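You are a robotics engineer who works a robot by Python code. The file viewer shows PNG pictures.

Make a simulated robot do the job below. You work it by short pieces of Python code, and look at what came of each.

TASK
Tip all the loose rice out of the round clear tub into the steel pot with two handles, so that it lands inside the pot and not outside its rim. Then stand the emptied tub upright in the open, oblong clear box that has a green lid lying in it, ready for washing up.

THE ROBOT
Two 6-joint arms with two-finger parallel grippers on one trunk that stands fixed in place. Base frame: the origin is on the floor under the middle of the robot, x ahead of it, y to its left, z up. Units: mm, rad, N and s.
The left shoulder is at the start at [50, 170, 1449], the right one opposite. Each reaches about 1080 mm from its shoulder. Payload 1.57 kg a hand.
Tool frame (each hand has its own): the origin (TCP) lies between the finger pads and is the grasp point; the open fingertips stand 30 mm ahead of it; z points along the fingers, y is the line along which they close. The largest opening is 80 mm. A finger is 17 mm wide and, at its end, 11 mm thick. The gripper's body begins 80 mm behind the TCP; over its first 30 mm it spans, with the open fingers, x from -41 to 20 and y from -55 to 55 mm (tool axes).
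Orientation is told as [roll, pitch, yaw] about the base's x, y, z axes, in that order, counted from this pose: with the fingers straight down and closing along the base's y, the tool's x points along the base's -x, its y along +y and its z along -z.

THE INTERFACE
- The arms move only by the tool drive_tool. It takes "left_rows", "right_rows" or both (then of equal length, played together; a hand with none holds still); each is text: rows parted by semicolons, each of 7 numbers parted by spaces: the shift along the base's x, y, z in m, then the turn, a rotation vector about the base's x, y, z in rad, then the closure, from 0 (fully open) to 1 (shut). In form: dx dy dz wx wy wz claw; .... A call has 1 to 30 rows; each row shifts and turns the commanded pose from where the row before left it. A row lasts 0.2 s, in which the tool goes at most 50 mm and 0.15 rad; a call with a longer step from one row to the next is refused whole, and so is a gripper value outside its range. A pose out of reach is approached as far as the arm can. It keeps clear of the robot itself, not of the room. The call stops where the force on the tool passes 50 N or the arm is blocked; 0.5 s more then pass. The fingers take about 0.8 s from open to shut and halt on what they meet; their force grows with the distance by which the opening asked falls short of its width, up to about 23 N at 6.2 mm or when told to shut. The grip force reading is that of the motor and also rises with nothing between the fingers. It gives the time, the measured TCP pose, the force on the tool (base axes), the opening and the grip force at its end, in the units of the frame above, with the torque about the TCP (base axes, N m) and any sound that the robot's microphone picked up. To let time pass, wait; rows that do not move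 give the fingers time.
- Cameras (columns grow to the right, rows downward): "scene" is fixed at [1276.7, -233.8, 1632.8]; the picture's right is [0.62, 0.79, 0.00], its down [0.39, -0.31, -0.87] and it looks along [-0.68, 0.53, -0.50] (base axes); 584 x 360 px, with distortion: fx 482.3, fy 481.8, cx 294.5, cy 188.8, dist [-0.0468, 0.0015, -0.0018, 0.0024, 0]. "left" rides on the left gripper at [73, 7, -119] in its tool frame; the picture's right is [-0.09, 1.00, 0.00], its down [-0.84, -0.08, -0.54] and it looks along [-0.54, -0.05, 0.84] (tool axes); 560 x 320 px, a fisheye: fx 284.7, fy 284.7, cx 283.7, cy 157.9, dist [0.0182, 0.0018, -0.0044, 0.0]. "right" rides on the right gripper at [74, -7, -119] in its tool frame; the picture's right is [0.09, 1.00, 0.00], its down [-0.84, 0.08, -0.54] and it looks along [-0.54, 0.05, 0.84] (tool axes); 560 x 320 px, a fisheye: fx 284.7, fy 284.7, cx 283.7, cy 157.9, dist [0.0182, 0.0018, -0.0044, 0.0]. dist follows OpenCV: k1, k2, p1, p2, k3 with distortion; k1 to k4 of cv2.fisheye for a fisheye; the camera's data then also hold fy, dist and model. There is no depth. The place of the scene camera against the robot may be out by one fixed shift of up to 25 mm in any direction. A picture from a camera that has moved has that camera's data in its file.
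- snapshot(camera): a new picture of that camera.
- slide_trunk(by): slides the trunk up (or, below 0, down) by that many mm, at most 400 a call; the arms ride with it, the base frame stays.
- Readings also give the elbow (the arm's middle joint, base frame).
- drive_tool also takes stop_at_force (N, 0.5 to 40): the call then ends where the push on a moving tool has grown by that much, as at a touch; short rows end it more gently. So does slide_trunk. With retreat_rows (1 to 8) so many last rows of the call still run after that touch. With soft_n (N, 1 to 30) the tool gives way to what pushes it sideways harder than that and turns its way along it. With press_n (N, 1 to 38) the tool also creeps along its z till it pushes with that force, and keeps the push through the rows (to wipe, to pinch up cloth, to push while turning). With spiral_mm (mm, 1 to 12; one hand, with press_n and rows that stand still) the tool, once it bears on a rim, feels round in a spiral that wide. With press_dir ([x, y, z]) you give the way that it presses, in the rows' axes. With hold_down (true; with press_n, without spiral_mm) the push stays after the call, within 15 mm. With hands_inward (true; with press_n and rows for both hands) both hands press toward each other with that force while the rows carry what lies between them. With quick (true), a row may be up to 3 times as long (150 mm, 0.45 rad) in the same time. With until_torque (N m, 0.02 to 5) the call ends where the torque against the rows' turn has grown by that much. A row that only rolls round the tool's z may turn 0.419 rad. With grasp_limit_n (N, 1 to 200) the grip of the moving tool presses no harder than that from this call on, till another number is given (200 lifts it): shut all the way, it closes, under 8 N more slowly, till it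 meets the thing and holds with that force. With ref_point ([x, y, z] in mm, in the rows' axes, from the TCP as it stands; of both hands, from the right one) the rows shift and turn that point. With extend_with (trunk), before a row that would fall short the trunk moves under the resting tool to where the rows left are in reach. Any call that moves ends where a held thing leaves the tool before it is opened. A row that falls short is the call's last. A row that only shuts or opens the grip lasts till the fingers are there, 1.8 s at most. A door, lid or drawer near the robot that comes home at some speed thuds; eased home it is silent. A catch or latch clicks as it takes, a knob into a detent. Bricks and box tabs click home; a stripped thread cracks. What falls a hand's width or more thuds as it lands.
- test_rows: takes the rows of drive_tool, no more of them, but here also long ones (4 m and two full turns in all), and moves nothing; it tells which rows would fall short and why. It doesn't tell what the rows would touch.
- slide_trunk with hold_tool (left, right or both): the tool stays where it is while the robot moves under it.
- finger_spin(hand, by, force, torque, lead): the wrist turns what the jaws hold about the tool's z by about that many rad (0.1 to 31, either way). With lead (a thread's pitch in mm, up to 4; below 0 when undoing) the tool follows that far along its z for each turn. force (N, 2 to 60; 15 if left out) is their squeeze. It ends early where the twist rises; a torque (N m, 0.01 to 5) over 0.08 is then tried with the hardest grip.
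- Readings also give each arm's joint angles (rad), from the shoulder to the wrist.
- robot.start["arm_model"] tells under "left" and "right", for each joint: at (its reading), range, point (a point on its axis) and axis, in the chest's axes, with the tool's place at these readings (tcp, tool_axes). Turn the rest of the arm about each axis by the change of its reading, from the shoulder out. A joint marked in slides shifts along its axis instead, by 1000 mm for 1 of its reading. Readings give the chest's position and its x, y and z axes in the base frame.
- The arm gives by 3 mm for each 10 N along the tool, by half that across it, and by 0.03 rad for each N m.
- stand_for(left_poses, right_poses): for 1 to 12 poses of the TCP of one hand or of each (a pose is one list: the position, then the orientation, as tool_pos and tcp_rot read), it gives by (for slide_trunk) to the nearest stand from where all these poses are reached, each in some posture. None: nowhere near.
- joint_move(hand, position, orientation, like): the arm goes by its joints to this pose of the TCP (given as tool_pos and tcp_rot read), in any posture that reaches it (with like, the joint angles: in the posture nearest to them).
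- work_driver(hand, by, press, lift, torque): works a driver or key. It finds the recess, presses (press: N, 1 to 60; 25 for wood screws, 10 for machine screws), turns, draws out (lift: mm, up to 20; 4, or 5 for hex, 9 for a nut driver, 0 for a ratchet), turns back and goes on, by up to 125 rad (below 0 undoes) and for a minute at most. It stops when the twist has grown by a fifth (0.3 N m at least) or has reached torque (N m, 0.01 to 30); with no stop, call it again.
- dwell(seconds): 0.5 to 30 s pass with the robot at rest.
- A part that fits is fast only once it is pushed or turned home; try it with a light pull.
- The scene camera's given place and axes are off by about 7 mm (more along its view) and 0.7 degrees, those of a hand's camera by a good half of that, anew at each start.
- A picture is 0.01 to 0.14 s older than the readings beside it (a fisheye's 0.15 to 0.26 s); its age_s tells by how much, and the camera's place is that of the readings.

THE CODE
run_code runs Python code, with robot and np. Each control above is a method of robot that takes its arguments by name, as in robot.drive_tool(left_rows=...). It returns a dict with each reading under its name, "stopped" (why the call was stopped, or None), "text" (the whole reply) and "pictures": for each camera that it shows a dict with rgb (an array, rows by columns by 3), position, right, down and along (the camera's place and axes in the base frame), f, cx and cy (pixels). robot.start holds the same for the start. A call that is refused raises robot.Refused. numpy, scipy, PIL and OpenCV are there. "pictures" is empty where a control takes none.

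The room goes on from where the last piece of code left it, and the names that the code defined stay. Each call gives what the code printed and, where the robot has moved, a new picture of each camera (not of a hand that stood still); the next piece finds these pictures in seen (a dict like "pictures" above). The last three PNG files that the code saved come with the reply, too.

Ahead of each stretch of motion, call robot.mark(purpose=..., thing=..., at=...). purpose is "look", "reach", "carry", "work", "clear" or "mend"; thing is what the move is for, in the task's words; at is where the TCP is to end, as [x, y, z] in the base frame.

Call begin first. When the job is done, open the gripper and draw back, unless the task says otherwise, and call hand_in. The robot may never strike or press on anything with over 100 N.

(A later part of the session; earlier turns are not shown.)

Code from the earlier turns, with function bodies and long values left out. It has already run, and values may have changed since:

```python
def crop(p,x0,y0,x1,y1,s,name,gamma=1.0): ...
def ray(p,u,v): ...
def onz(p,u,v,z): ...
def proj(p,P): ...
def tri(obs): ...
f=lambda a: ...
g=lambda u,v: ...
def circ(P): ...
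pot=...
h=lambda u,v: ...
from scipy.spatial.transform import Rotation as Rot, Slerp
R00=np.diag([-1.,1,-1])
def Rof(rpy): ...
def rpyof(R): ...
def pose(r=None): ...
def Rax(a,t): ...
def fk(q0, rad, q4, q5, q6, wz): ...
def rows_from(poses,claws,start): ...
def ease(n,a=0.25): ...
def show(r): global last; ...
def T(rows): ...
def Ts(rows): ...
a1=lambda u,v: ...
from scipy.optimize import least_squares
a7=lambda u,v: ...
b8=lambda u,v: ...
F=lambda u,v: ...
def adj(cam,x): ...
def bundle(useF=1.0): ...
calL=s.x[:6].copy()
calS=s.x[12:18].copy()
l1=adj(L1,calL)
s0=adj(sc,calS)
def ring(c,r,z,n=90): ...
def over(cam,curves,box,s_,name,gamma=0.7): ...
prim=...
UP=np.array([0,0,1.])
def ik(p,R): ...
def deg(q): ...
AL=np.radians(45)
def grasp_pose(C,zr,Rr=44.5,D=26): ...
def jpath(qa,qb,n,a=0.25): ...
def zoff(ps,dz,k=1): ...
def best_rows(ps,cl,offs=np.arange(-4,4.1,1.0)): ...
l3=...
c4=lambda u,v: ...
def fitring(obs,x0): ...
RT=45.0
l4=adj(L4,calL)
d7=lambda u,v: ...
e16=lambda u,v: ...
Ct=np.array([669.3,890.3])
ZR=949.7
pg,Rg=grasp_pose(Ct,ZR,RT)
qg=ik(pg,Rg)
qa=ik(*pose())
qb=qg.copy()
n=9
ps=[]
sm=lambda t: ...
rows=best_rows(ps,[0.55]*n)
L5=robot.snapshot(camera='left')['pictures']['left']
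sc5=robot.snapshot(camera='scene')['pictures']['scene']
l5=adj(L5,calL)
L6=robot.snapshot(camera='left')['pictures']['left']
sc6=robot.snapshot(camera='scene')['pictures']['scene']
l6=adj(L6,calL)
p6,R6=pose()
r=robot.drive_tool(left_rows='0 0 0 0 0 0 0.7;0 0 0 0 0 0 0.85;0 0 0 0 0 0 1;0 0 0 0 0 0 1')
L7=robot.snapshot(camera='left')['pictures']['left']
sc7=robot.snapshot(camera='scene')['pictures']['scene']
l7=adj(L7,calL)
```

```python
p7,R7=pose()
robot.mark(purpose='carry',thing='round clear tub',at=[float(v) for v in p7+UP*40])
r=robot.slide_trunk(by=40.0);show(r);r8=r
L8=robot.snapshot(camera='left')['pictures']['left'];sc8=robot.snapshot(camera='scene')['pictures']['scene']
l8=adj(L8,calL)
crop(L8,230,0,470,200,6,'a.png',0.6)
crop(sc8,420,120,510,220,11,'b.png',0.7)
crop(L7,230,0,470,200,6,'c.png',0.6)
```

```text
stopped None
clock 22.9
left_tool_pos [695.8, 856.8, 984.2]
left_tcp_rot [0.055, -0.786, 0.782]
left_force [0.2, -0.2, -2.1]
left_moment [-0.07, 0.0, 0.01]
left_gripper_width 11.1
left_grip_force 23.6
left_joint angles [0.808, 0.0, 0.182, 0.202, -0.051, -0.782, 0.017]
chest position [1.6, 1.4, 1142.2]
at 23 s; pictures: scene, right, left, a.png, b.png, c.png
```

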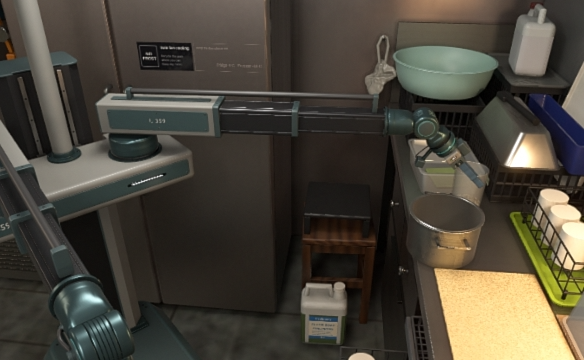

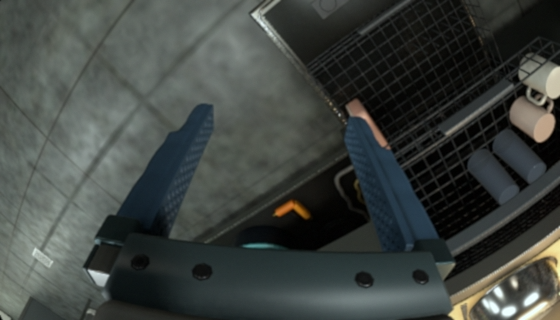

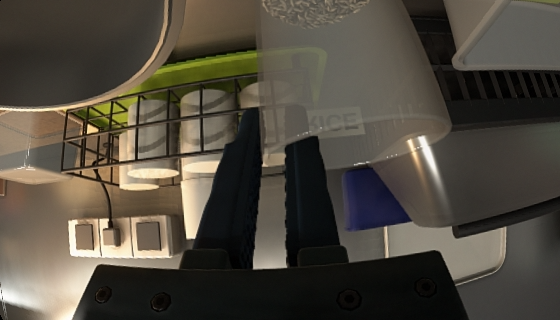

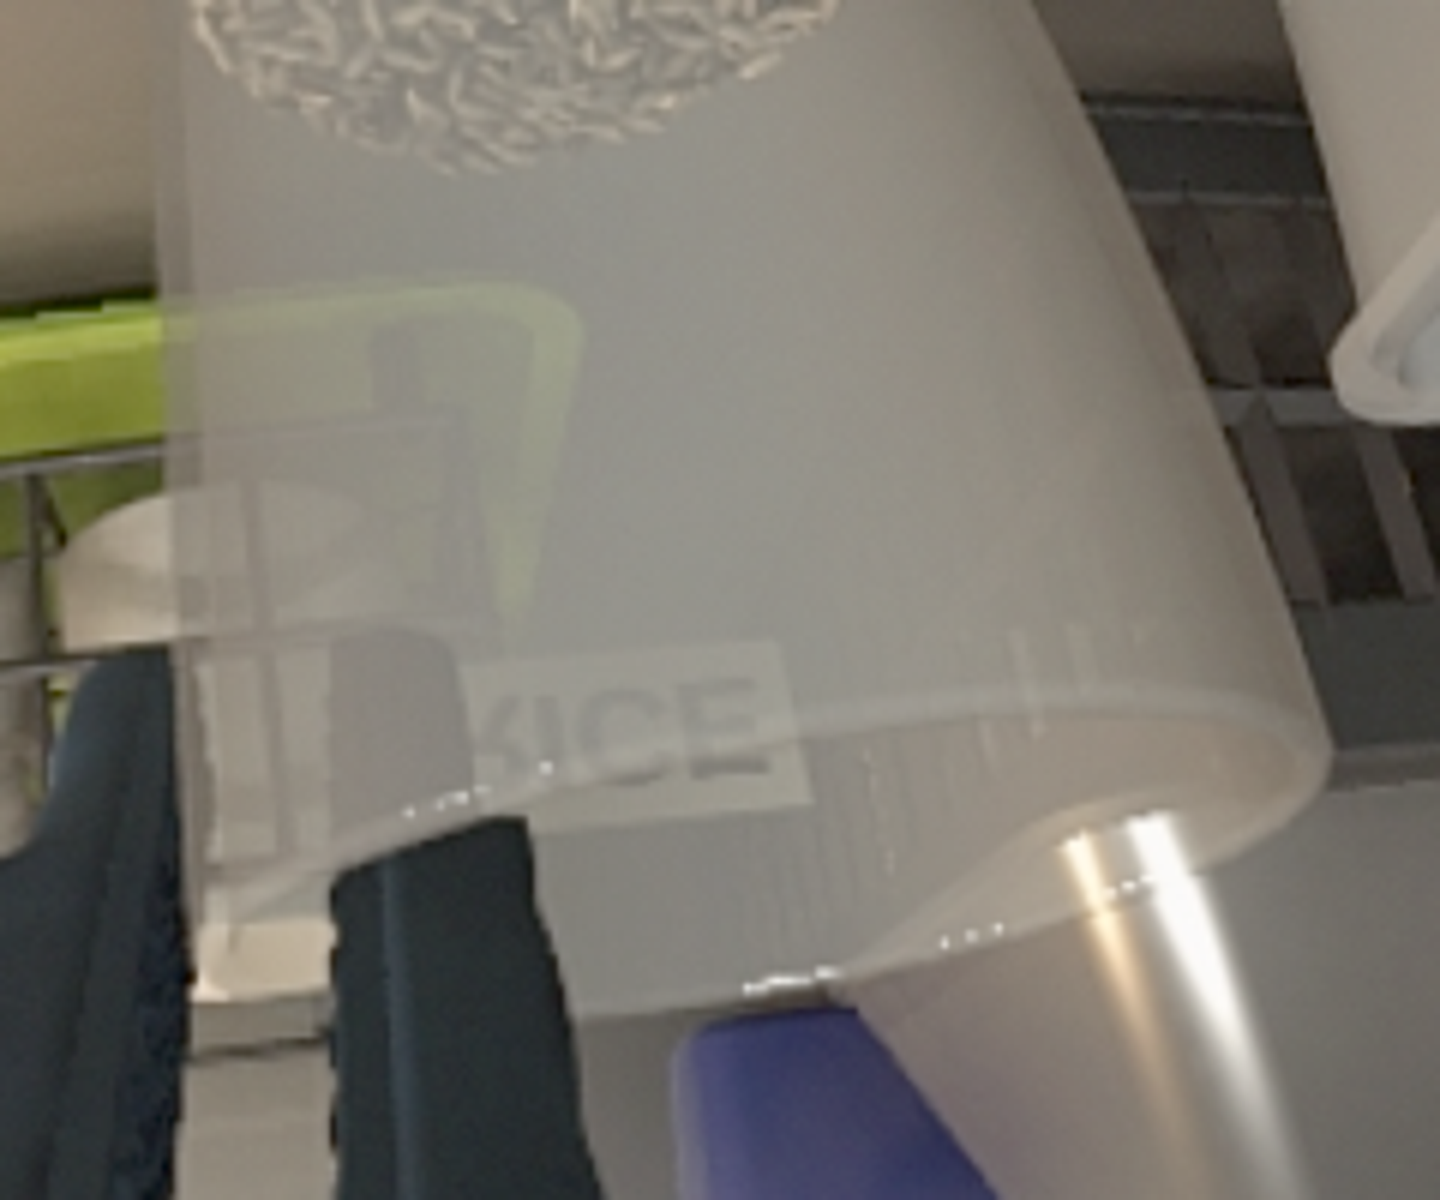

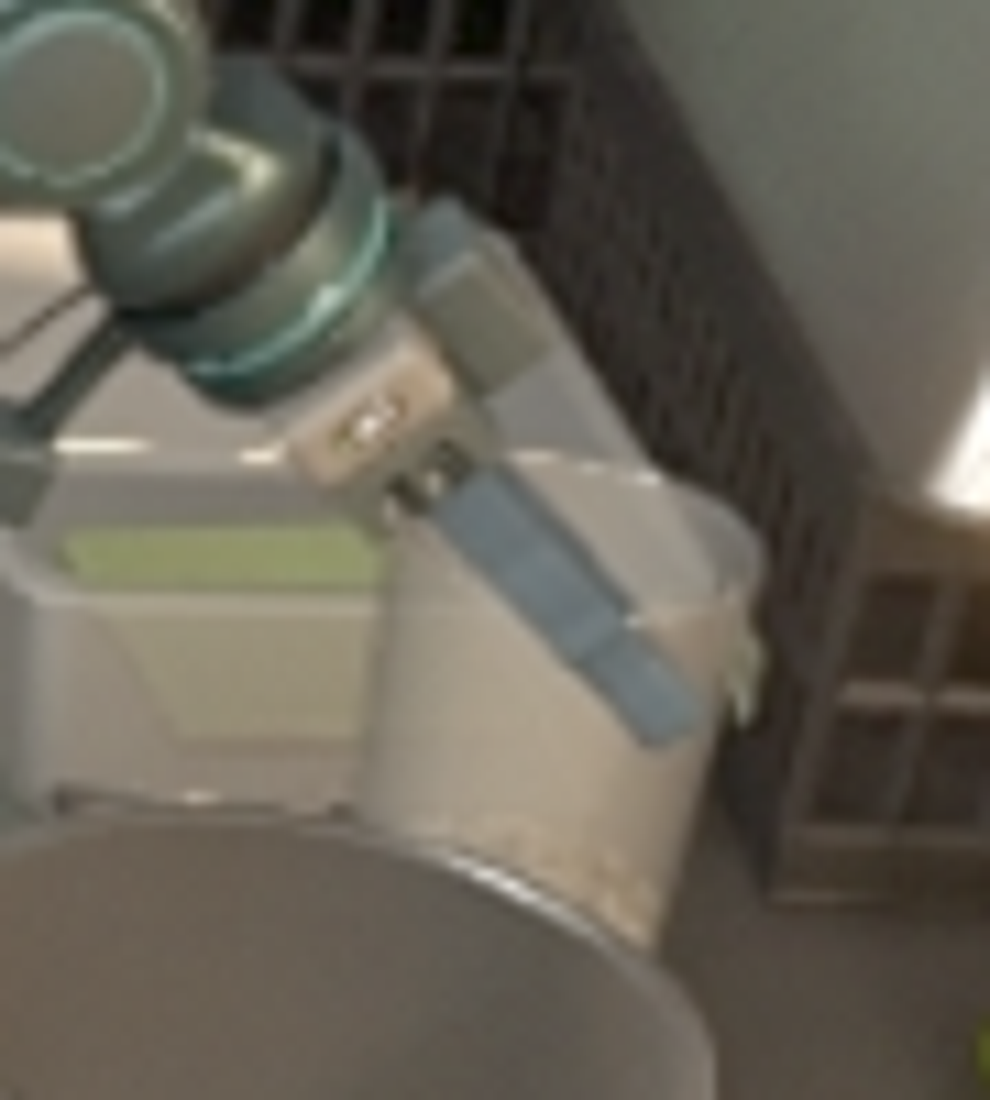

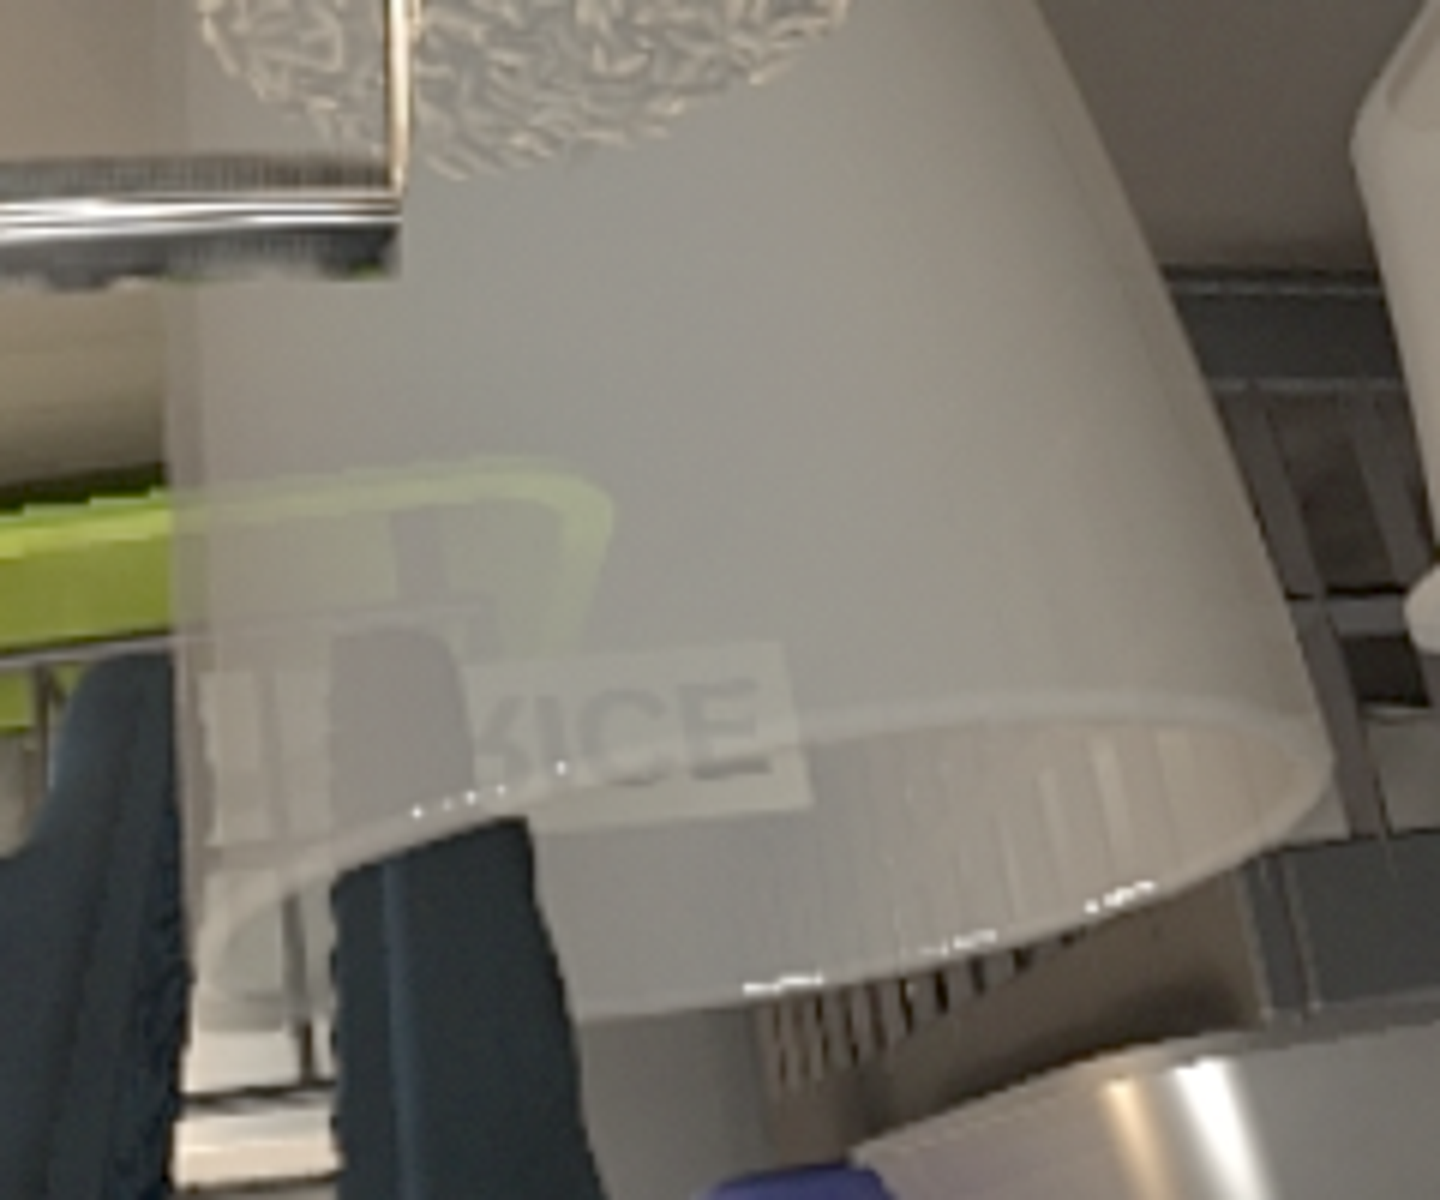

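```python
k6=lambda u,v:(230+(u+.5)/6-.5,(v+.5)/6-.5)
rim7=[(192,965),(215,905),(300,858),(415,805),(560,757),(800,710),(950,690),(1100,685),(1230,703),(1310,735),(1335,770),(1300,825),(1230,862),(1120,903),(970,952),(790,996),(600,1022)]
xt,e=fitring([(l7,[k6(*q) for q in rim7])],[665,884,949.7,45]);print(xt,e)
def fit2(cam,uv,Rr,x0):
    def res(x):
        P=np.array([onz(cam,*q,x[2]) for q in uv]);return np.hypot(*(P[:,:2]-x[:2]).T)-Rr
    s_=least_squares(res,x0);return s_.x,np.round(s_.fun,1)
xt,e=fit2(l7,[k6(*q) for q in rim7],45.0,[665,884,949.7]);print(xt,e)
p7c=L7['position']-R7@[73,7,-118.5]
tc=R7.T@(xt-p7c);tu=R7.T@UP;print('tub in tool',tc,tu,p7c,p7)
n7=lambda u,v:((u+.5)/7-.5,(v+.5)/7-.5)
prim3=[(835,10),(870,110),(886,240),(868,390),(800,505),(700,590),(560,660),(400,706),(220,727),(50,722)]
xp,e=fitring([(l3,[n7(*q) for q in prim3]),(l1,[a7(*q) for q in prim]),(s0,[g(*q) for q in pot])],[715,711,940,93]);print(xp,e)
over(l7,[ring(xp[:2],xp[3],xp[2],300),ring(xp[:2],xp[3]-7,xp[2],300),ring(xt[:2],45,xt[2]),ring(xt[:2],42.3,885),ring(xt[:2],40.5,840)],(0,0,470,220),3,'a.png')
over(l8,[ring(xp[:2],xp[3],xp[2],300),ring(xp[:2],xp[3]-7,xp[2],300)],(0,0,470,220),3,'b.png')
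```

```text
[610.09 783.96 974.61   6.33] [-4.7 -2.7 -3.  -0.2  2.2  2.3  3.2  2.9  0.5 -0.6 -0.2  0.7 -1.9 -6.6
 -3.2  5.4  6. ]
[666.73 879.3  951.41] [-2.3 -1.3 -1.5 -0.2  0.9  1.   1.4  1.3  0.2 -0.3 -0.1  0.3 -0.9 -3.1
 -1.5  2.5  2.7]
tub in tool [-1.76 37.1  -6.01] [-0.71  0.04 -0.71] [695.8  856.49 944.33] [694.8 857.1 944. ]
[715.84 713.86 940.02  94.75] [ 1.   1.1  0.7  1.2  0.9  0.1 -0.3  0.5  1.4  1.1 -0.6 -0.  -0.3  1.1
  0.9  0.  -0.6 -1.8 -3.5 -2.4 -2.2 -1.9 -1.9 -0.4 -0.6  0.4 -0.9 -0.6
 -1.  -0.9 -1.8 -0.8  0.3  0.4  0.4  0.3 -0.1]
at 23 s; pictures: a.png, b.png
```

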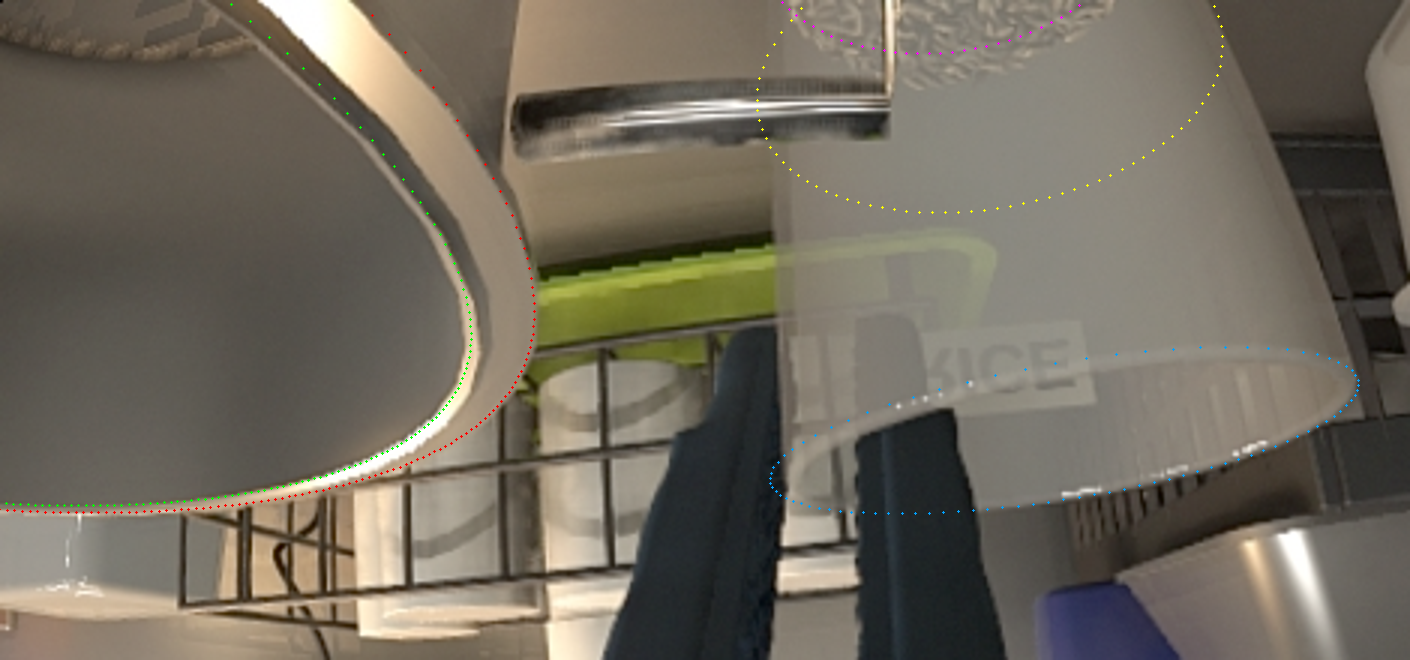

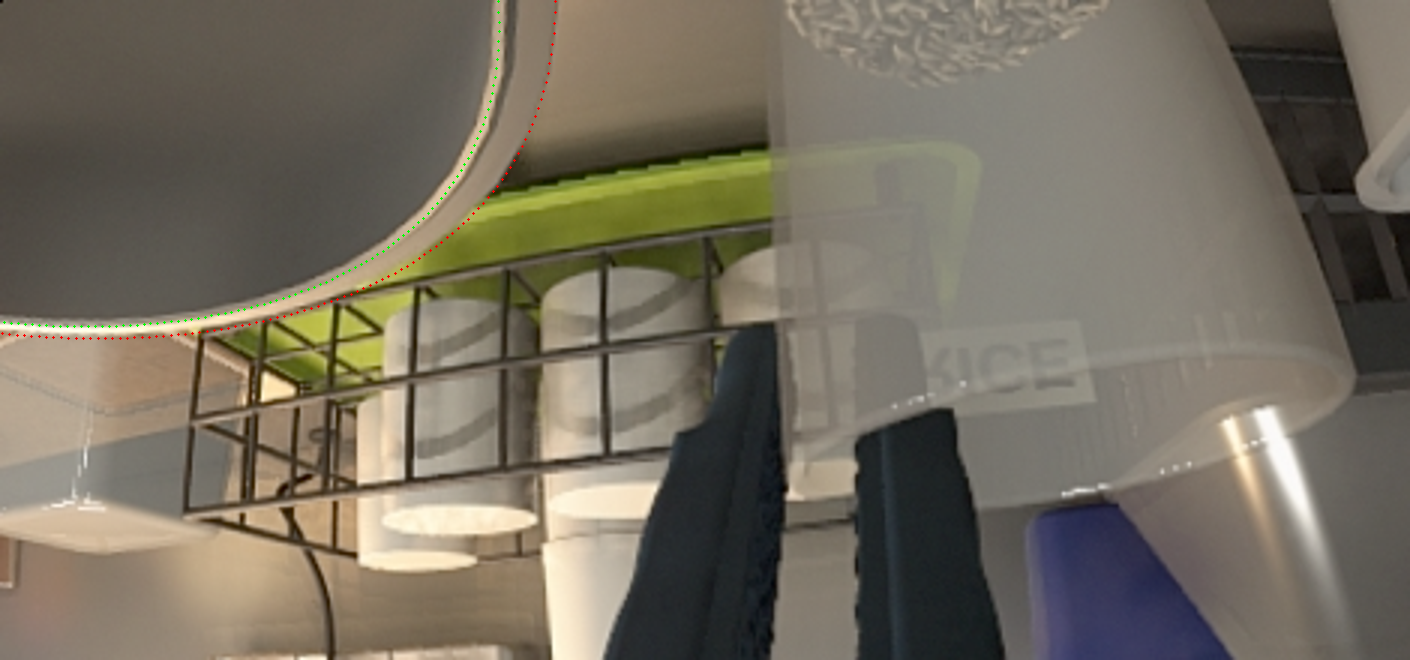

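```python
PC=np.array([716.,713.5]);tc=np.array([-1.8,38.3,-5.3]);tu=tu/np.linalg.norm(tu);HT=131.
e1=np.cross(tu,[0,1,0]);e1/=np.linalg.norm(e1);e2=np.cross(tu,e1)
an=np.linspace(0,2*np.pi,48,endpoint=False)
TUB=np.array([tc-tu*hh+(45-5.5*hh/HT)*(np.cos(a)*e1+np.sin(a)*e2) for hh in np.linspace(0,HT,27) for a in an]+[tc-tu*HT+rr*(np.cos(a)*e1+np.sin(a)*e2) for rr in (0,13,26) for a in an])
def boxpts(x0,x1,y0,y1,z0,z1,st=8): return np.array([[x_,y_,z_] for x_ in np.linspace(x0,x1,int((x1-x0)/st)+2) for y_ in np.linspace(y0,y1,int((y1-y0)/st)+2) for z_ in np.linspace(z0,z1,int((z1-z0)/st)+2)])
HAND=np.vstack([boxpts(-9,9,-24,24,-80,32),boxpts(-44,22,-55,55,-120,-78,12),boxpts(50,100,-18,32,-150,-105,12),np.array([[50*np.cos(a),50*np.sin(a),z_] for a in an[::2] for z_ in np.arange(-260,-115,15)])])
def seg(P,a,b):
    a=np.array(a,float);b=np.array(b,float);t=np.clip((P-a)@(b-a)/((b-a)@(b-a)),0,1);return np.linalg.norm(P-a-t[:,None]*(b-a),axis=1)
def dpot(P):
    rr=np.hypot(*(P[:,:2]-PC).T);dr=np.maximum(np.abs(rr-91)-3.7,0);d=np.hypot(dr,np.maximum(P[:,2]-940,0))
    for a,b in [((600,780,921),(650,828,921)),((781,597,921),(831,650,921)),((650,828,921),(680,798,921)),((600,780,921),(630,750,921))]: d=np.minimum(d,seg(P,a,b)-4)
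    return d
def dblock(P,o,ax,la,lb,top):
    ax=np.array(ax,float);ax/=np.linalg.norm(ax);bx=np.array([-ax[1],ax[0]]);a=(P[:,:2]-o)@ax;b=(P[:,:2]-o)@bx
    return np.linalg.norm(np.c_[np.maximum(np.maximum(-a,a-la),0),np.maximum(np.maximum(-b,b-lb),0),np.maximum(P[:,2]-top,0)],axis=1)
print('crate corner',tri([(l3,*c4(815,485)),(l4,200+840/5,760/5)]),tri([(l4,200+738/5,208/5),(s0,f(1470),f(605))]))
def dothers(P):
    return np.minimum.reduce([dblock(P,np.array([522,858]),(0.66,0.75),200,275,918),dblock(P,np.array([660,1030]),(0.71,0.71),300,420,1080),dblock(P,np.array([1010,700]),(0.71,0.71),300,300,960)])
def Rh(be,hd,ph): return Rax([0,0,1],np.radians(hd))@Rax([0,-1,0],np.radians(be))@R00@Rax([0,0,1],-np.radians(ph))
def hparams(R):
    z=R[:,2];be=np.degrees(np.arccos(-z[2]));hd=np.degrees(np.arctan2(z[1],z[0]));M=Rh(be,hd,0).T@R
    return np.array([be,hd,-np.degrees(np.arctan2(M[1,0],M[0,0]))])
def info(p,R):
    u=R@tu;th=np.degrees(np.arccos(u[2]));dn=-UP+u*u[2];dn/=np.linalg.norm(dn)+1e-9
    lip=p+R@tc+44*dn;fl=np.degrees(np.arctan2(u[1],u[0]))%360
    A=p+TUB@R.T;B=p+HAND@R.T
    return f"th {th:5.1f} flow {fl:4.0f} lip {np.round(lip-np.r_[PC,940])} low {A[:,2].min():.0f} clr tub {dpot(A).min():.0f} hand {dpot(B).min():.0f} oth {min(dothers(A).min(),dothers(B).min()):.0f} q {deg(ik(p,R))}"
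def pourpose(be,hd,ph,wz,back):
    R=Rh(be,hd,ph);u=R@tu;dn=-UP+u*u[2];dn/=np.linalg.norm(dn);fl=u[:2]/np.linalg.norm(u[:2])
    off=R@tc+44*dn
    return np.r_[PC-back*fl-off[:2],wz+220*R[2,2]],R
print(hparams(pose()[1]),info(*pose()))
Wp=1032
for ph,be in [(30,102),(40,101),(55,100),(70,98),(85,96),(100,94),(115,92),(130,91),(145,91),(160,92),(178,93)]:
    print(ph,be,info(*pourpose(be,18,ph,Wp,25)))
```

```text
crate corner (array([ 677.97, 1051.16,  948.92]), [array([-1. ,  0.1]), array([ 1. , -0.1])]) (array([ 667.43, 1034.3 ,  821.06]), [array([0.1, 0.1]), array([-0.,  0.])])
[45.12 49.25 -3.14] th   0.2 flow  148 lip [-87. 191.  51.] low 860 clr tub 10 hand 45 oth 51 q [  46.2  786.7   -3.   -45.     1.1 1139.4]
30 102 th  64.5 flow  172 lip [25. -3. 80.] low 967 clr tub 45 hand 11 oth 80 q [  40.3  678.   119.2  -25.2  -86.8 1032. ]
40 101 th  68.3 flow  166 lip [24. -6. 69.] low 965 clr tub 41 hand 21 oth 89 q [  40.6  672.8  116.8  -25.   -74.6 1032. ]
55 100 th  76.0 flow  160 lip [23. -9. 57.] low 969 clr tub 41 hand 42 oth 104 q [  41.4  667.3  113.9  -25.3  -56.9 1032. ]
70 98 th  84.2 flow  155 lip [ 23. -11.  43.] low 974 clr tub 38 hand 47 oth 117 q [  42.5  665.1  108.7  -25.7  -37.  1032. ]
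85 96 th  93.2 flow  153 lip [ 22. -11.  33.] low 972 clr tub 38 hand 47 oth 126 q [  43.8  665.9  103.6  -26.4  -17.2 1032. ]
100 94 th 102.4 flow  153 lip [ 22. -11.  26.] low 965 clr tub 40 hand 38 oth 133 q [  45.1  668.8   98.7  -27.4    2.2 1032. ]
115 92 th 111.2 flow  156 lip [ 23. -10.  23.] low 962 clr tub 45 hand 28 oth 137 q [  46.3  672.7   94.2  -28.4   21.3 1032. ]
130 91 th 120.0 flow  162 lip [24. -8. 27.] low 966 clr tub 55 hand 24 oth 144 q [  47.4  675.7   92.   -29.5   38.2 1032. ]
145 91 th 128.0 flow  170 lip [25. -4. 38.] low 977 clr tub 68 hand 27 oth 149 q [  48.3  677.1   92.   -30.4   53.3 1032. ]
160 92 th 134.7 flow  182 lip [25.  1. 53.] low 993 clr tub 80 hand 36 oth 135 q [  48.9  676.7   93.9  -31.    66.7 1032. ]
178 93 th 138.1 flow  200 lip [24.  8. 71.] low 1010 clr tub 93 hand 53 oth 130 q [  49.1  675.8   95.8  -31.2   83.  1032. ]
at 23 s; pictures: none, as the robot has not moved
```

```python
from scipy.interpolate import PchipInterpolator as PI
Wp=1040;HD=18
bof=PI([48,70,100,125,150,178],[97,95,92,90.5,91,93])
def resample(fun,n,a=0.3,wrot=300,N=400):
    ss=np.linspace(0,1,N);Q=[fun(s_) for s_ in ss]
    d=[np.hypot(np.linalg.norm(Q[i+1][0]-Q[i][0]),wrot*Rot.from_matrix(Q[i+1][1]@Q[i][1].T).magnitude()) for i in range(N-1)]
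    c=np.r_[0,np.cumsum(d)];return [fun(np.interp(e_*c[-1],c,ss)) for e_ in ease(n,a)]
pa,Ra=pose();ha=hparams(Ra);wz=ik(pa,Ra)[5];ca=(pa+Ra@tc)[:2]
pb,Rb=pourpose(97,HD,48,wz,25);cb=(pb+Rb@tc)[:2]
def carry(s_):
    be=ha[0]+(97-ha[0])*(1-(1-s_)**1.8)
    k=sm((s_-0.12)/0.88)
    R=Rh(be,ha[1]+(HD-ha[1])*k,ha[2]+(48-ha[2])*np.clip((s_-0.2)/0.8,0,1)**1.6)
    c=ca+(cb-ca)*k
    return np.r_[c-(R@tc)[:2],wz+220*R[2,2]],R
ps=resample(carry,20)
for q in ps: print(info(*q))
def steps(ps,st):
    Q=[st]+ps;return max(np.linalg.norm(Q[i+1][0]-Q[i][0]) for i in range(len(ps))),max(Rot.from_matrix(Q[i+1][1]@Q[i][1].T).magnitude() for i in range(len(ps)))
print(steps(ps,pose()))
for ph in (48,60,75,90,105,120,135,150,165,178): print(ph,info(*pourpose(float(bof(ph)),HD,ph,Wp,25)))
rows=best_rows(ps,[1]*len(ps))
```

```text
th   0.7 flow  207 lip [-89. 147.  52.] low 861 clr tub 10 hand 46 oth 52 q [  46.2  785.3   -3.1  -44.4    1.2 1139.4]
th   2.3 flow  223 lip [-82. 137.  55.] low 864 clr tub 12 hand 49 oth 52 q [  46.2  781.    -3.3  -42.7    1.3 1139.4]
th   5.1 flow  226 lip [-80. 136.  61.] low 871 clr tub 16 hand 50 oth 52 q [  46.2  774.2   -3.7  -39.9    1.6 1139.4]
th   9.0 flow  228 lip [-79. 135.  70.] low 881 clr tub 23 hand 52 oth 53 q [  46.2  765.4   -4.3  -36.     2.1 1139.4]
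th  13.9 flow  228 lip [-78. 135.  82.] low 896 clr tub 33 hand 55 oth 54 q [  46.1  755.    -5.   -31.1    2.6 1139.4]
th  19.7 flow  227 lip [-74. 129.  96.] low 914 clr tub 45 hand 60 oth 60 q [  45.8  741.8   -4.4  -25.3    2.  1139.4]
th  25.3 flow  222 lip [-69. 120. 111.] low 934 clr tub 48 hand 66 oth 45 q [  45.3  727.9   -0.7  -19.7   -0.3 1139.4]
th  30.3 flow  215 lip [-62. 107. 123.] low 952 clr tub 42 hand 73 oth 45 q [  44.7  715.3    7.9  -15.    -6.5 1139.4]
th  34.9 flow  209 lip [-53.  93. 133.] low 968 clr tub 40 hand 78 oth 59 q [  44.1  704.3   23.6  -11.7  -19.2 1139.4]
th  39.2 flow  203 lip [-44.  78. 141.] low 983 clr tub 46 hand 82 oth 70 q [  43.5  694.9   46.5  -10.3  -38.5 1139.4]
th  43.4 flow  196 lip [-33.  62. 148.] low 996 clr tub 57 hand 88 oth 82 q [  42.9  687.    69.3  -11.   -57.2 1139.4]
th  47.4 flow  190 lip [-22.  47. 154.] low 1008 clr tub 68 hand 93 oth 93 q [  42.3  680.7   85.4  -13.1  -68.6 1139.4]
th  51.5 flow  183 lip [-11.  31. 158.] low 1020 clr tub 80 hand 97 oth 105 q [  41.7  675.8   95.2  -15.8  -73.3 1139.4]
th  55.7 flow  177 lip [ -0.  17. 160.] low 1030 clr tub 92 hand 102 oth 118 q [  41.2  672.3  101.2  -18.6  -73.4 1139.4]
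th  59.7 flow  171 lip [  9.   6. 161.] low 1039 clr tub 104 hand 108 oth 129 q [  40.9  670.3  104.6  -20.9  -70.7 1139.4]
th  63.2 flow  167 lip [ 16.  -2. 161.] low 1046 clr tub 113 hand 114 oth 137 q [  40.7  669.5  106.4  -22.4  -67.1 1139.4]
th  65.9 flow  165 lip [ 20.  -6. 160.] low 1051 clr tub 121 hand 119 oth 143 q [  40.7  669.4  107.2  -23.2  -63.6 1139.4]
th  67.9 flow  163 lip [ 22.  -7. 159.] low 1054 clr tub 124 hand 123 oth 147 q [  40.7  669.6  107.5  -23.6  -60.7 1139.4]
th  69.0 flow  162 lip [ 23.  -8. 158.] low 1055 clr tub 126 hand 125 oth 149 q [  40.8  669.8  107.6  -23.8  -58.8 1139.4]
th  69.4 flow  162 lip [ 24.  -8. 157.] low 1056 clr tub 127 hand 126 oth 149 q [  40.8  669.9  107.6  -23.8  -58.2 1139.4]
(np.float64(26.644462682091607), 0.11719978455075658)
48 th  69.4 flow  162 lip [24. -8. 58.] low 956 clr tub 32 hand 34 oth 95 q [  40.8  669.9  107.6  -23.8  -58.2 1040. ]
60 th  76.0 flow  157 lip [ 23. -10.  47.] low 960 clr tub 32 hand 50 oth 106 q [  41.6  667.   104.6  -24.3  -43.3 1040. ]
75 th  85.1 flow  154 lip [ 22. -11.  37.] low 970 clr tub 33 hand 49 oth 118 q [  42.8  666.2  100.6  -25.1  -24.7 1040. ]
90 th  94.5 flow  153 lip [ 22. -11.  29.] low 968 clr tub 35 hand 50 oth 126 q [  44.1  668.1   96.6  -26.2   -5.9 1040. ]
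105 th 104.1 flow  154 lip [ 23. -11.  26.] low 965 clr tub 42 hand 39 oth 133 q [  45.4  671.2   93.5  -27.5   11.9 1040. ]
120 th 113.5 flow  158 lip [23. -9. 28.] low 967 clr tub 51 hand 32 oth 140 q [  46.7  674.5   91.2  -28.7   28.9 1040. ]
135 th 122.5 flow  164 lip [24. -7. 37.] low 976 clr tub 65 hand 31 oth 149 q [  47.8  676.6   91.2  -29.8   43.9 1040. ]
150 th 130.2 flow  174 lip [25. -3. 49.] low 989 clr tub 77 hand 37 oth 149 q [  48.6  677.2   92.   -30.6   58.3 1040. ]
165 th 135.7 flow  186 lip [25.  3. 65.] low 1004 clr tub 88 hand 47 oth 137 q [  49.   676.6   93.6  -31.1   71.9 1040. ]
178 th 138.1 flow  200 lip [24.  8. 79.] low 1018 clr tub 99 hand 61 oth 135 q [  49.1  675.8   95.8  -31.2   83.  1040. ]
window [-4.0, -2.0, -1.0, 0.0, 1.0, 2.0]
at 23 s; pictures: scene
```

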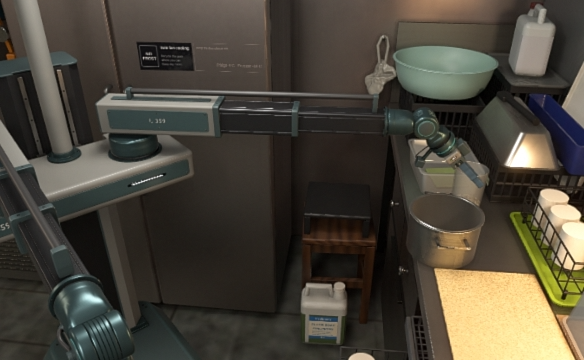

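```python
def best_rows(ps,cl,offs=np.arange(-4,4.1,1.0)):
    ok=[]
    for dz in offs:
        t=Ts(rows_from(zoff(ps,dz),cl,pose()))
        if isinstance(t,str) and t.startswith('every'): ok.append(float(dz))
    print('window',ok)
    if not ok: print(T(rows_from(ps,cl,pose())));return None
    runs=np.split(np.array(ok),np.where(np.diff(ok)>1.01)[0]+1);b=max(runs,key=len)
    return rows_from(zoff(ps,b.mean()),cl,pose())
B1,P1=96,42
pb,Rb=pourpose(B1,HD,P1,wz,25);cb=(pb+Rb@tc)[:2]
def carry(s_):
    be=ha[0]+(B1-ha[0])*(1-(1-s_)**1.5)
    k=sm((s_-0.2)/0.8)
    kh=1-(1-s_)**2.2
    R=Rh(be,ha[1]+(HD-ha[1])*kh,ha[2]+(P1-ha[2])*(0.45*kh+0.55*s_**2.5))
    c=ca+(cb-ca)*k
    return np.r_[c-(R@tc)[:2],wz+220*R[2,2]],R
ps=resample(carry,21)
for q in ps: print(info(*q))
print(steps(ps,pose()));print(info(*pourpose(B1,HD,P1,Wp,25)))
rows=best_rows(ps,[1]*len(ps))
```

```text
th   0.6 flow  185 lip [-94. 164.  51.] low 860 clr tub 10 hand 45 oth 52 q [  46.3  785.6   -2.6  -44.6    0.8 1139.4]
th   1.8 flow  199 lip [-91. 153.  53.] low 862 clr tub 11 hand 47 oth 53 q [  46.5  782.2   -1.5  -43.4   -0.2 1139.4]
th   3.9 flow  201 lip [-91. 152.  56.] low 866 clr tub 13 hand 51 oth 54 q [  46.8  776.8    0.7  -41.4   -2.1 1139.4]
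th   6.8 flow  200 lip [-91. 152.  61.] low 871 clr tub 16 hand 54 oth 56 q [  47.3  769.8    4.2  -38.9   -5.1 1139.4]
th  10.4 flow  198 lip [-91. 154.  67.] low 879 clr tub 21 hand 57 oth 61 q [  48.   762.     9.6  -36.    -9.5 1139.4]
th  14.9 flow  195 lip [-91. 156.  75.] low 890 clr tub 28 hand 62 oth 63 q [  48.9  754.    17.4  -33.1  -15.9 1139.4]
th  20.0 flow  192 lip [-89. 157.  85.] low 903 clr tub 36 hand 67 oth 53 q [  49.7  746.    27.5  -30.6  -23.9 1139.4]
th  24.9 flow  188 lip [-84. 151.  94.] low 917 clr tub 30 hand 71 oth 43 q [  50.   737.4   37.5  -28.9  -31.3 1139.4]
th  29.4 flow  186 lip [-76. 140. 103.] low 931 clr tub 19 hand 75 oth 38 q [  49.8  728.5   46.8  -27.8  -37.8 1139.4]
th  33.7 flow  183 lip [-66. 125. 112.] low 945 clr tub 15 hand 77 oth 44 q [  49.2  719.7   55.2  -27.   -43.3 1139.4]
th  37.7 flow  180 lip [-55. 109. 119.] low 959 clr tub 21 hand 76 oth 54 q [  48.4  711.    62.8  -26.3  -47.9 1139.4]
th  41.6 flow  178 lip [-43.  91. 127.] low 972 clr tub 32 hand 79 oth 66 q [  47.3  702.8   69.9  -25.7  -51.8 1139.4]
th  45.4 flow  176 lip [-30.  71. 134.] low 985 clr tub 45 hand 84 oth 79 q [  46.1  695.    76.6  -25.1  -55.3 1139.4]
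th  49.1 flow  174 lip [-18.  52. 141.] low 998 clr tub 58 hand 90 oth 92 q [  44.7  688.    83.2  -24.5  -58.4 1139.4]
th  53.0 flow  171 lip [ -5.  32. 147.] low 1012 clr tub 72 hand 96 oth 105 q [  43.3  681.8   89.6  -23.9  -61.1 1139.4]
th  56.5 flow  169 lip [  6.  16. 152.] low 1024 clr tub 86 hand 101 oth 117 q [  42.1  677.3   95.3  -23.4  -63.1 1139.4]
th  59.6 flow  168 lip [ 14.   4. 155.] low 1033 clr tub 99 hand 107 oth 126 q [  41.2  674.4   99.8  -23.2  -64.1 1139.4]
th  62.1 flow  166 lip [ 20.  -3. 157.] low 1040 clr tub 109 hand 111 oth 133 q [  40.7  672.8  102.9  -23.1  -64.2 1139.4]
th  63.9 flow  165 lip [ 23.  -6. 158.] low 1044 clr tub 115 hand 115 oth 137 q [  40.5  672.3  104.7  -23.1  -63.5 1139.4]
th  64.9 flow  164 lip [ 24.  -7. 158.] low 1047 clr tub 118 hand 117 oth 139 q [  40.4  672.3  105.3  -23.2  -62.6 1139.4]
th  65.2 flow  164 lip [ 24.  -7. 158.] low 1047 clr tub 118 hand 117 oth 140 q [  40.5  672.3  105.4  -23.2  -62.2 1139.4]
(np.float64(25.038098372958885), 0.0965338399448328)
th  65.2 flow  164 lip [24. -7. 58.] low 947 clr tub 26 hand 24 oth 88 q [  40.5  672.3  105.4  -23.2  -62.2 1040. ]
window [-4.0, -2.0, -1.0, 0.0, 1.0]
at 23 s; pictures: scene
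```

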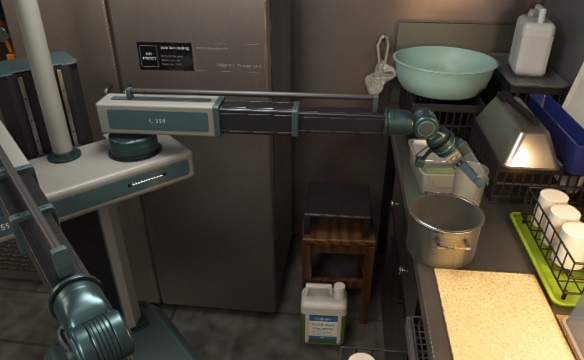

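```python
def carry(s_):
    be=ha[0]+(B1-ha[0])*(1-(1-s_)**1.6)
    k=sm((s_-0.27)/0.73)
    kh=1-(1-s_)**2.2
    R=Rh(be,ha[1]+(HD-ha[1])*kh,ha[2]+(P1-ha[2])*(0.4*kh+0.6*s_**2.5))
    c=ca+(cb-ca)*k
    return np.r_[c-(R@tc)[:2],wz+220*R[2,2]],R
ps=resample(carry,21)
cl_=[dpot(p_+TUB@R_.T).min() for p_,R_ in ps];print(np.round(cl_),np.round([dothers(p_+TUB@R_.T).min() for p_,R_ in ps]),np.round([np.degrees(ik(*q)[3]) for q in ps]))
rows=best_rows(ps,[1]*len(ps))
assert min(cl_[5:])>22 and rows
robot.mark(purpose='carry',thing='round clear tub',at=[float(v) for v in ps[-1][0]])
r=robot.drive_tool(left_rows=rows);show(r);r9=r
print(info(*pose()))
L9=robot.snapshot(camera='left')['pictures']['left'];sc9=robot.snapshot(camera='scene')['pictures']['scene']
def tubrings(p,R): return [p+(tc-tu*hh+(45-5.5*hh/HT)*(np.outer(np.cos(an),e1)+np.outer(np.sin(an),e2)))@R.T for hh in (0,HT)]
over(adj(L9,calL),tubrings(*pose())+[ring(PC,94.7,940,200)],(100,0,560,260),3,'a.png')
over(adj(sc9,calS),tubrings(*pose())+[ring(PC,94.7,940)],(370,100,560,280),6,'b.png')
```

```text
[ 10.  11.  13.  17.  22.  29.  40.  41.  33.  29.  32.  41.  53.  65.
  77.  90. 101. 110. 116. 118. 118.] [ 52.  52.  54.  56.  60.  63.  53.  43.  38.  43.  54.  67.  80.  93.
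 107. 118. 127. 134. 138. 139. 140.] [-45. -43. -41. -39. -36. -33. -30. -29. -28. -27. -27. -26. -26. -25.
 -24. -24. -23. -23. -23. -23. -23.]
window [-4.0, -2.0, -1.0, 0.0, 1.0]
stopped None
clock 27.4
left_tool_pos [769.3, 672.8, 1160.8]
left_tcp_rot [-1.726, -0.83, 2.004]
left_force [0.4, -0.1, -1.1]
left_moment [0.0, 0.09, 0.03]
left_gripper_width 11.2
left_grip_force 22.9
left_joint angles [0.707, 0.0, 0.126, 0.145, 1.845, -0.401, -1.089]
chest position [1.7, 0.4, 1140.8]
th  65.2 flow  164 lip [ 24.  -8. 156.] low 1045 clr tub 117 hand 116 oth 139 q [  40.3  670.8  105.6  -22.8  -62.3 1137.8]
at 29 s; pictures: scene, left, a.png, b.png
```

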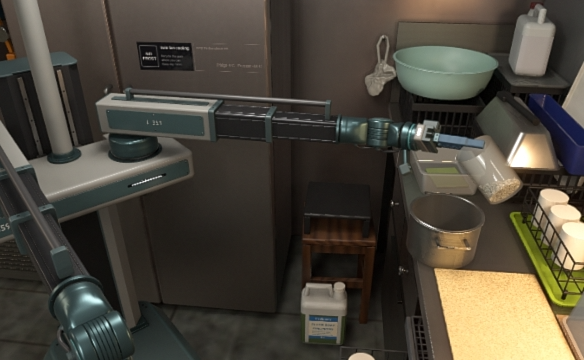

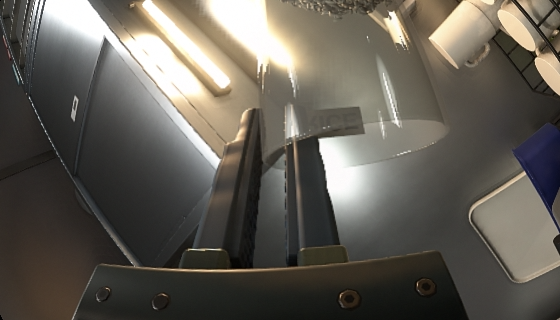

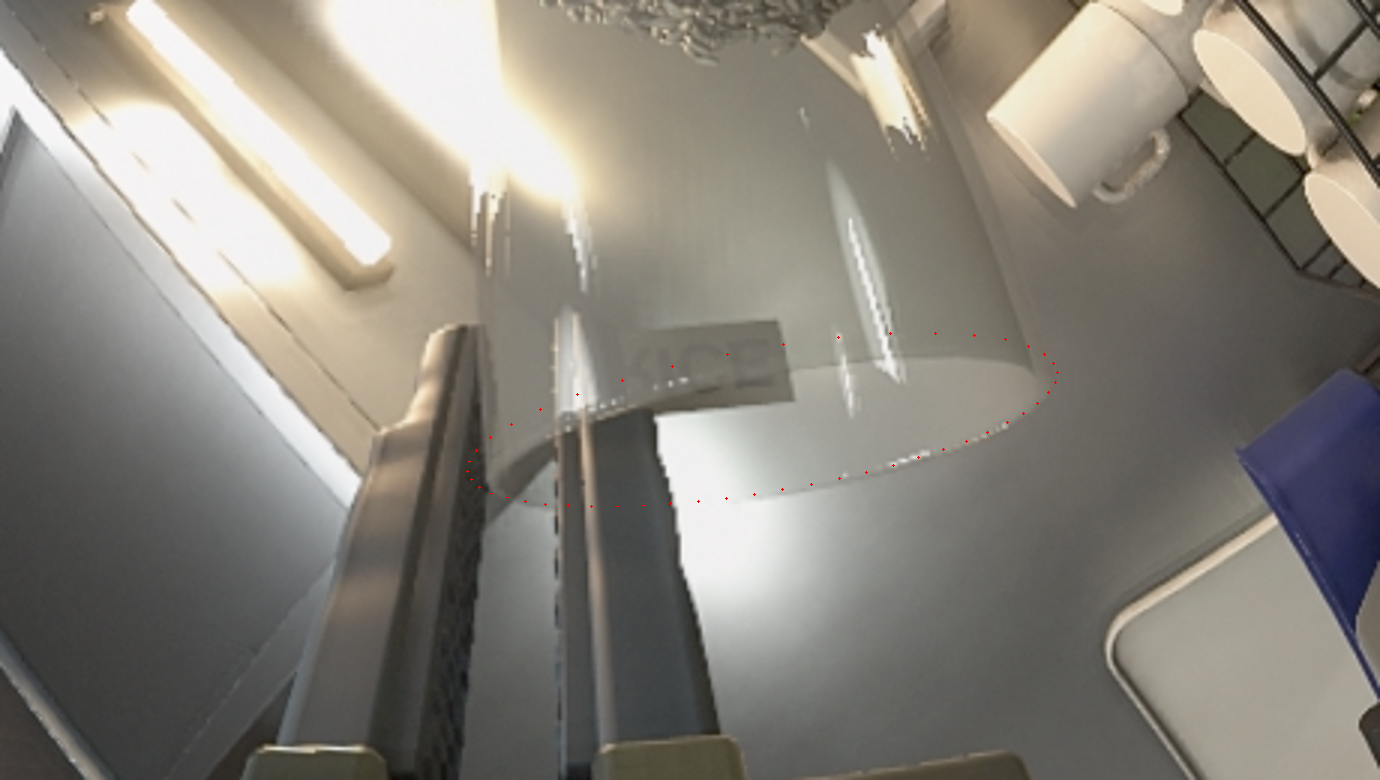

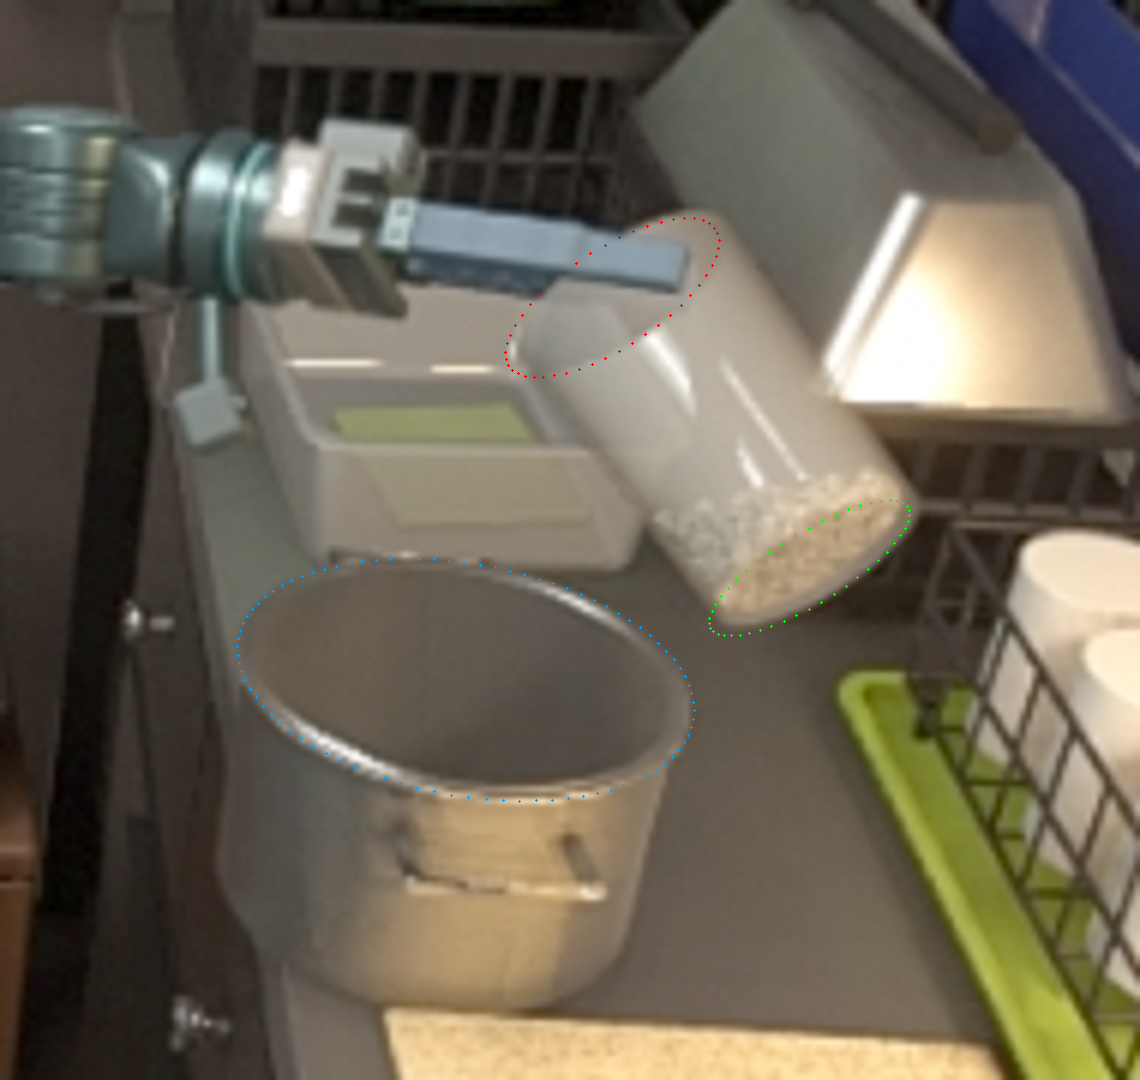

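```python
pa,Ra=pose();dzz=Wp-ik(pa,Ra)[5]-1
robot.mark(purpose='carry',thing='round clear tub',at=[float(v) for v in pa+UP*dzz])
r=robot.slide_trunk(by=float(dzz));show(r);r10=r
print(info(*pose()))
sc10=robot.snapshot(camera='scene')['pictures']['scene']
over(adj(sc10,calS),tubrings(*pose())+[ring(PC,94.7,940)],(370,110,560,280),6,'b.png')
```

```text
stopped None
clock 30.5
left_tool_pos [768.5, 673.5, 1063.3]
left_tcp_rot [-1.726, -0.83, 2.006]
left_force [-0.8, -1.2, -1.6]
left_moment [0.0, 0.12, -0.03]
left_gripper_width 11.1
left_grip_force 23.3
left_joint angles [0.705, 0.0, 0.124, 0.145, 1.845, -0.401, -1.089]
chest position [1.0, 1.1, 1042.5]
th  65.2 flow  164 lip [23. -8. 59.] low 948 clr tub 26 hand 25 oth 89 q [  40.4  670.4  105.6  -22.8  -62.4 1040.3]
at 30 s; pictures: scene, right, left, b.png
```

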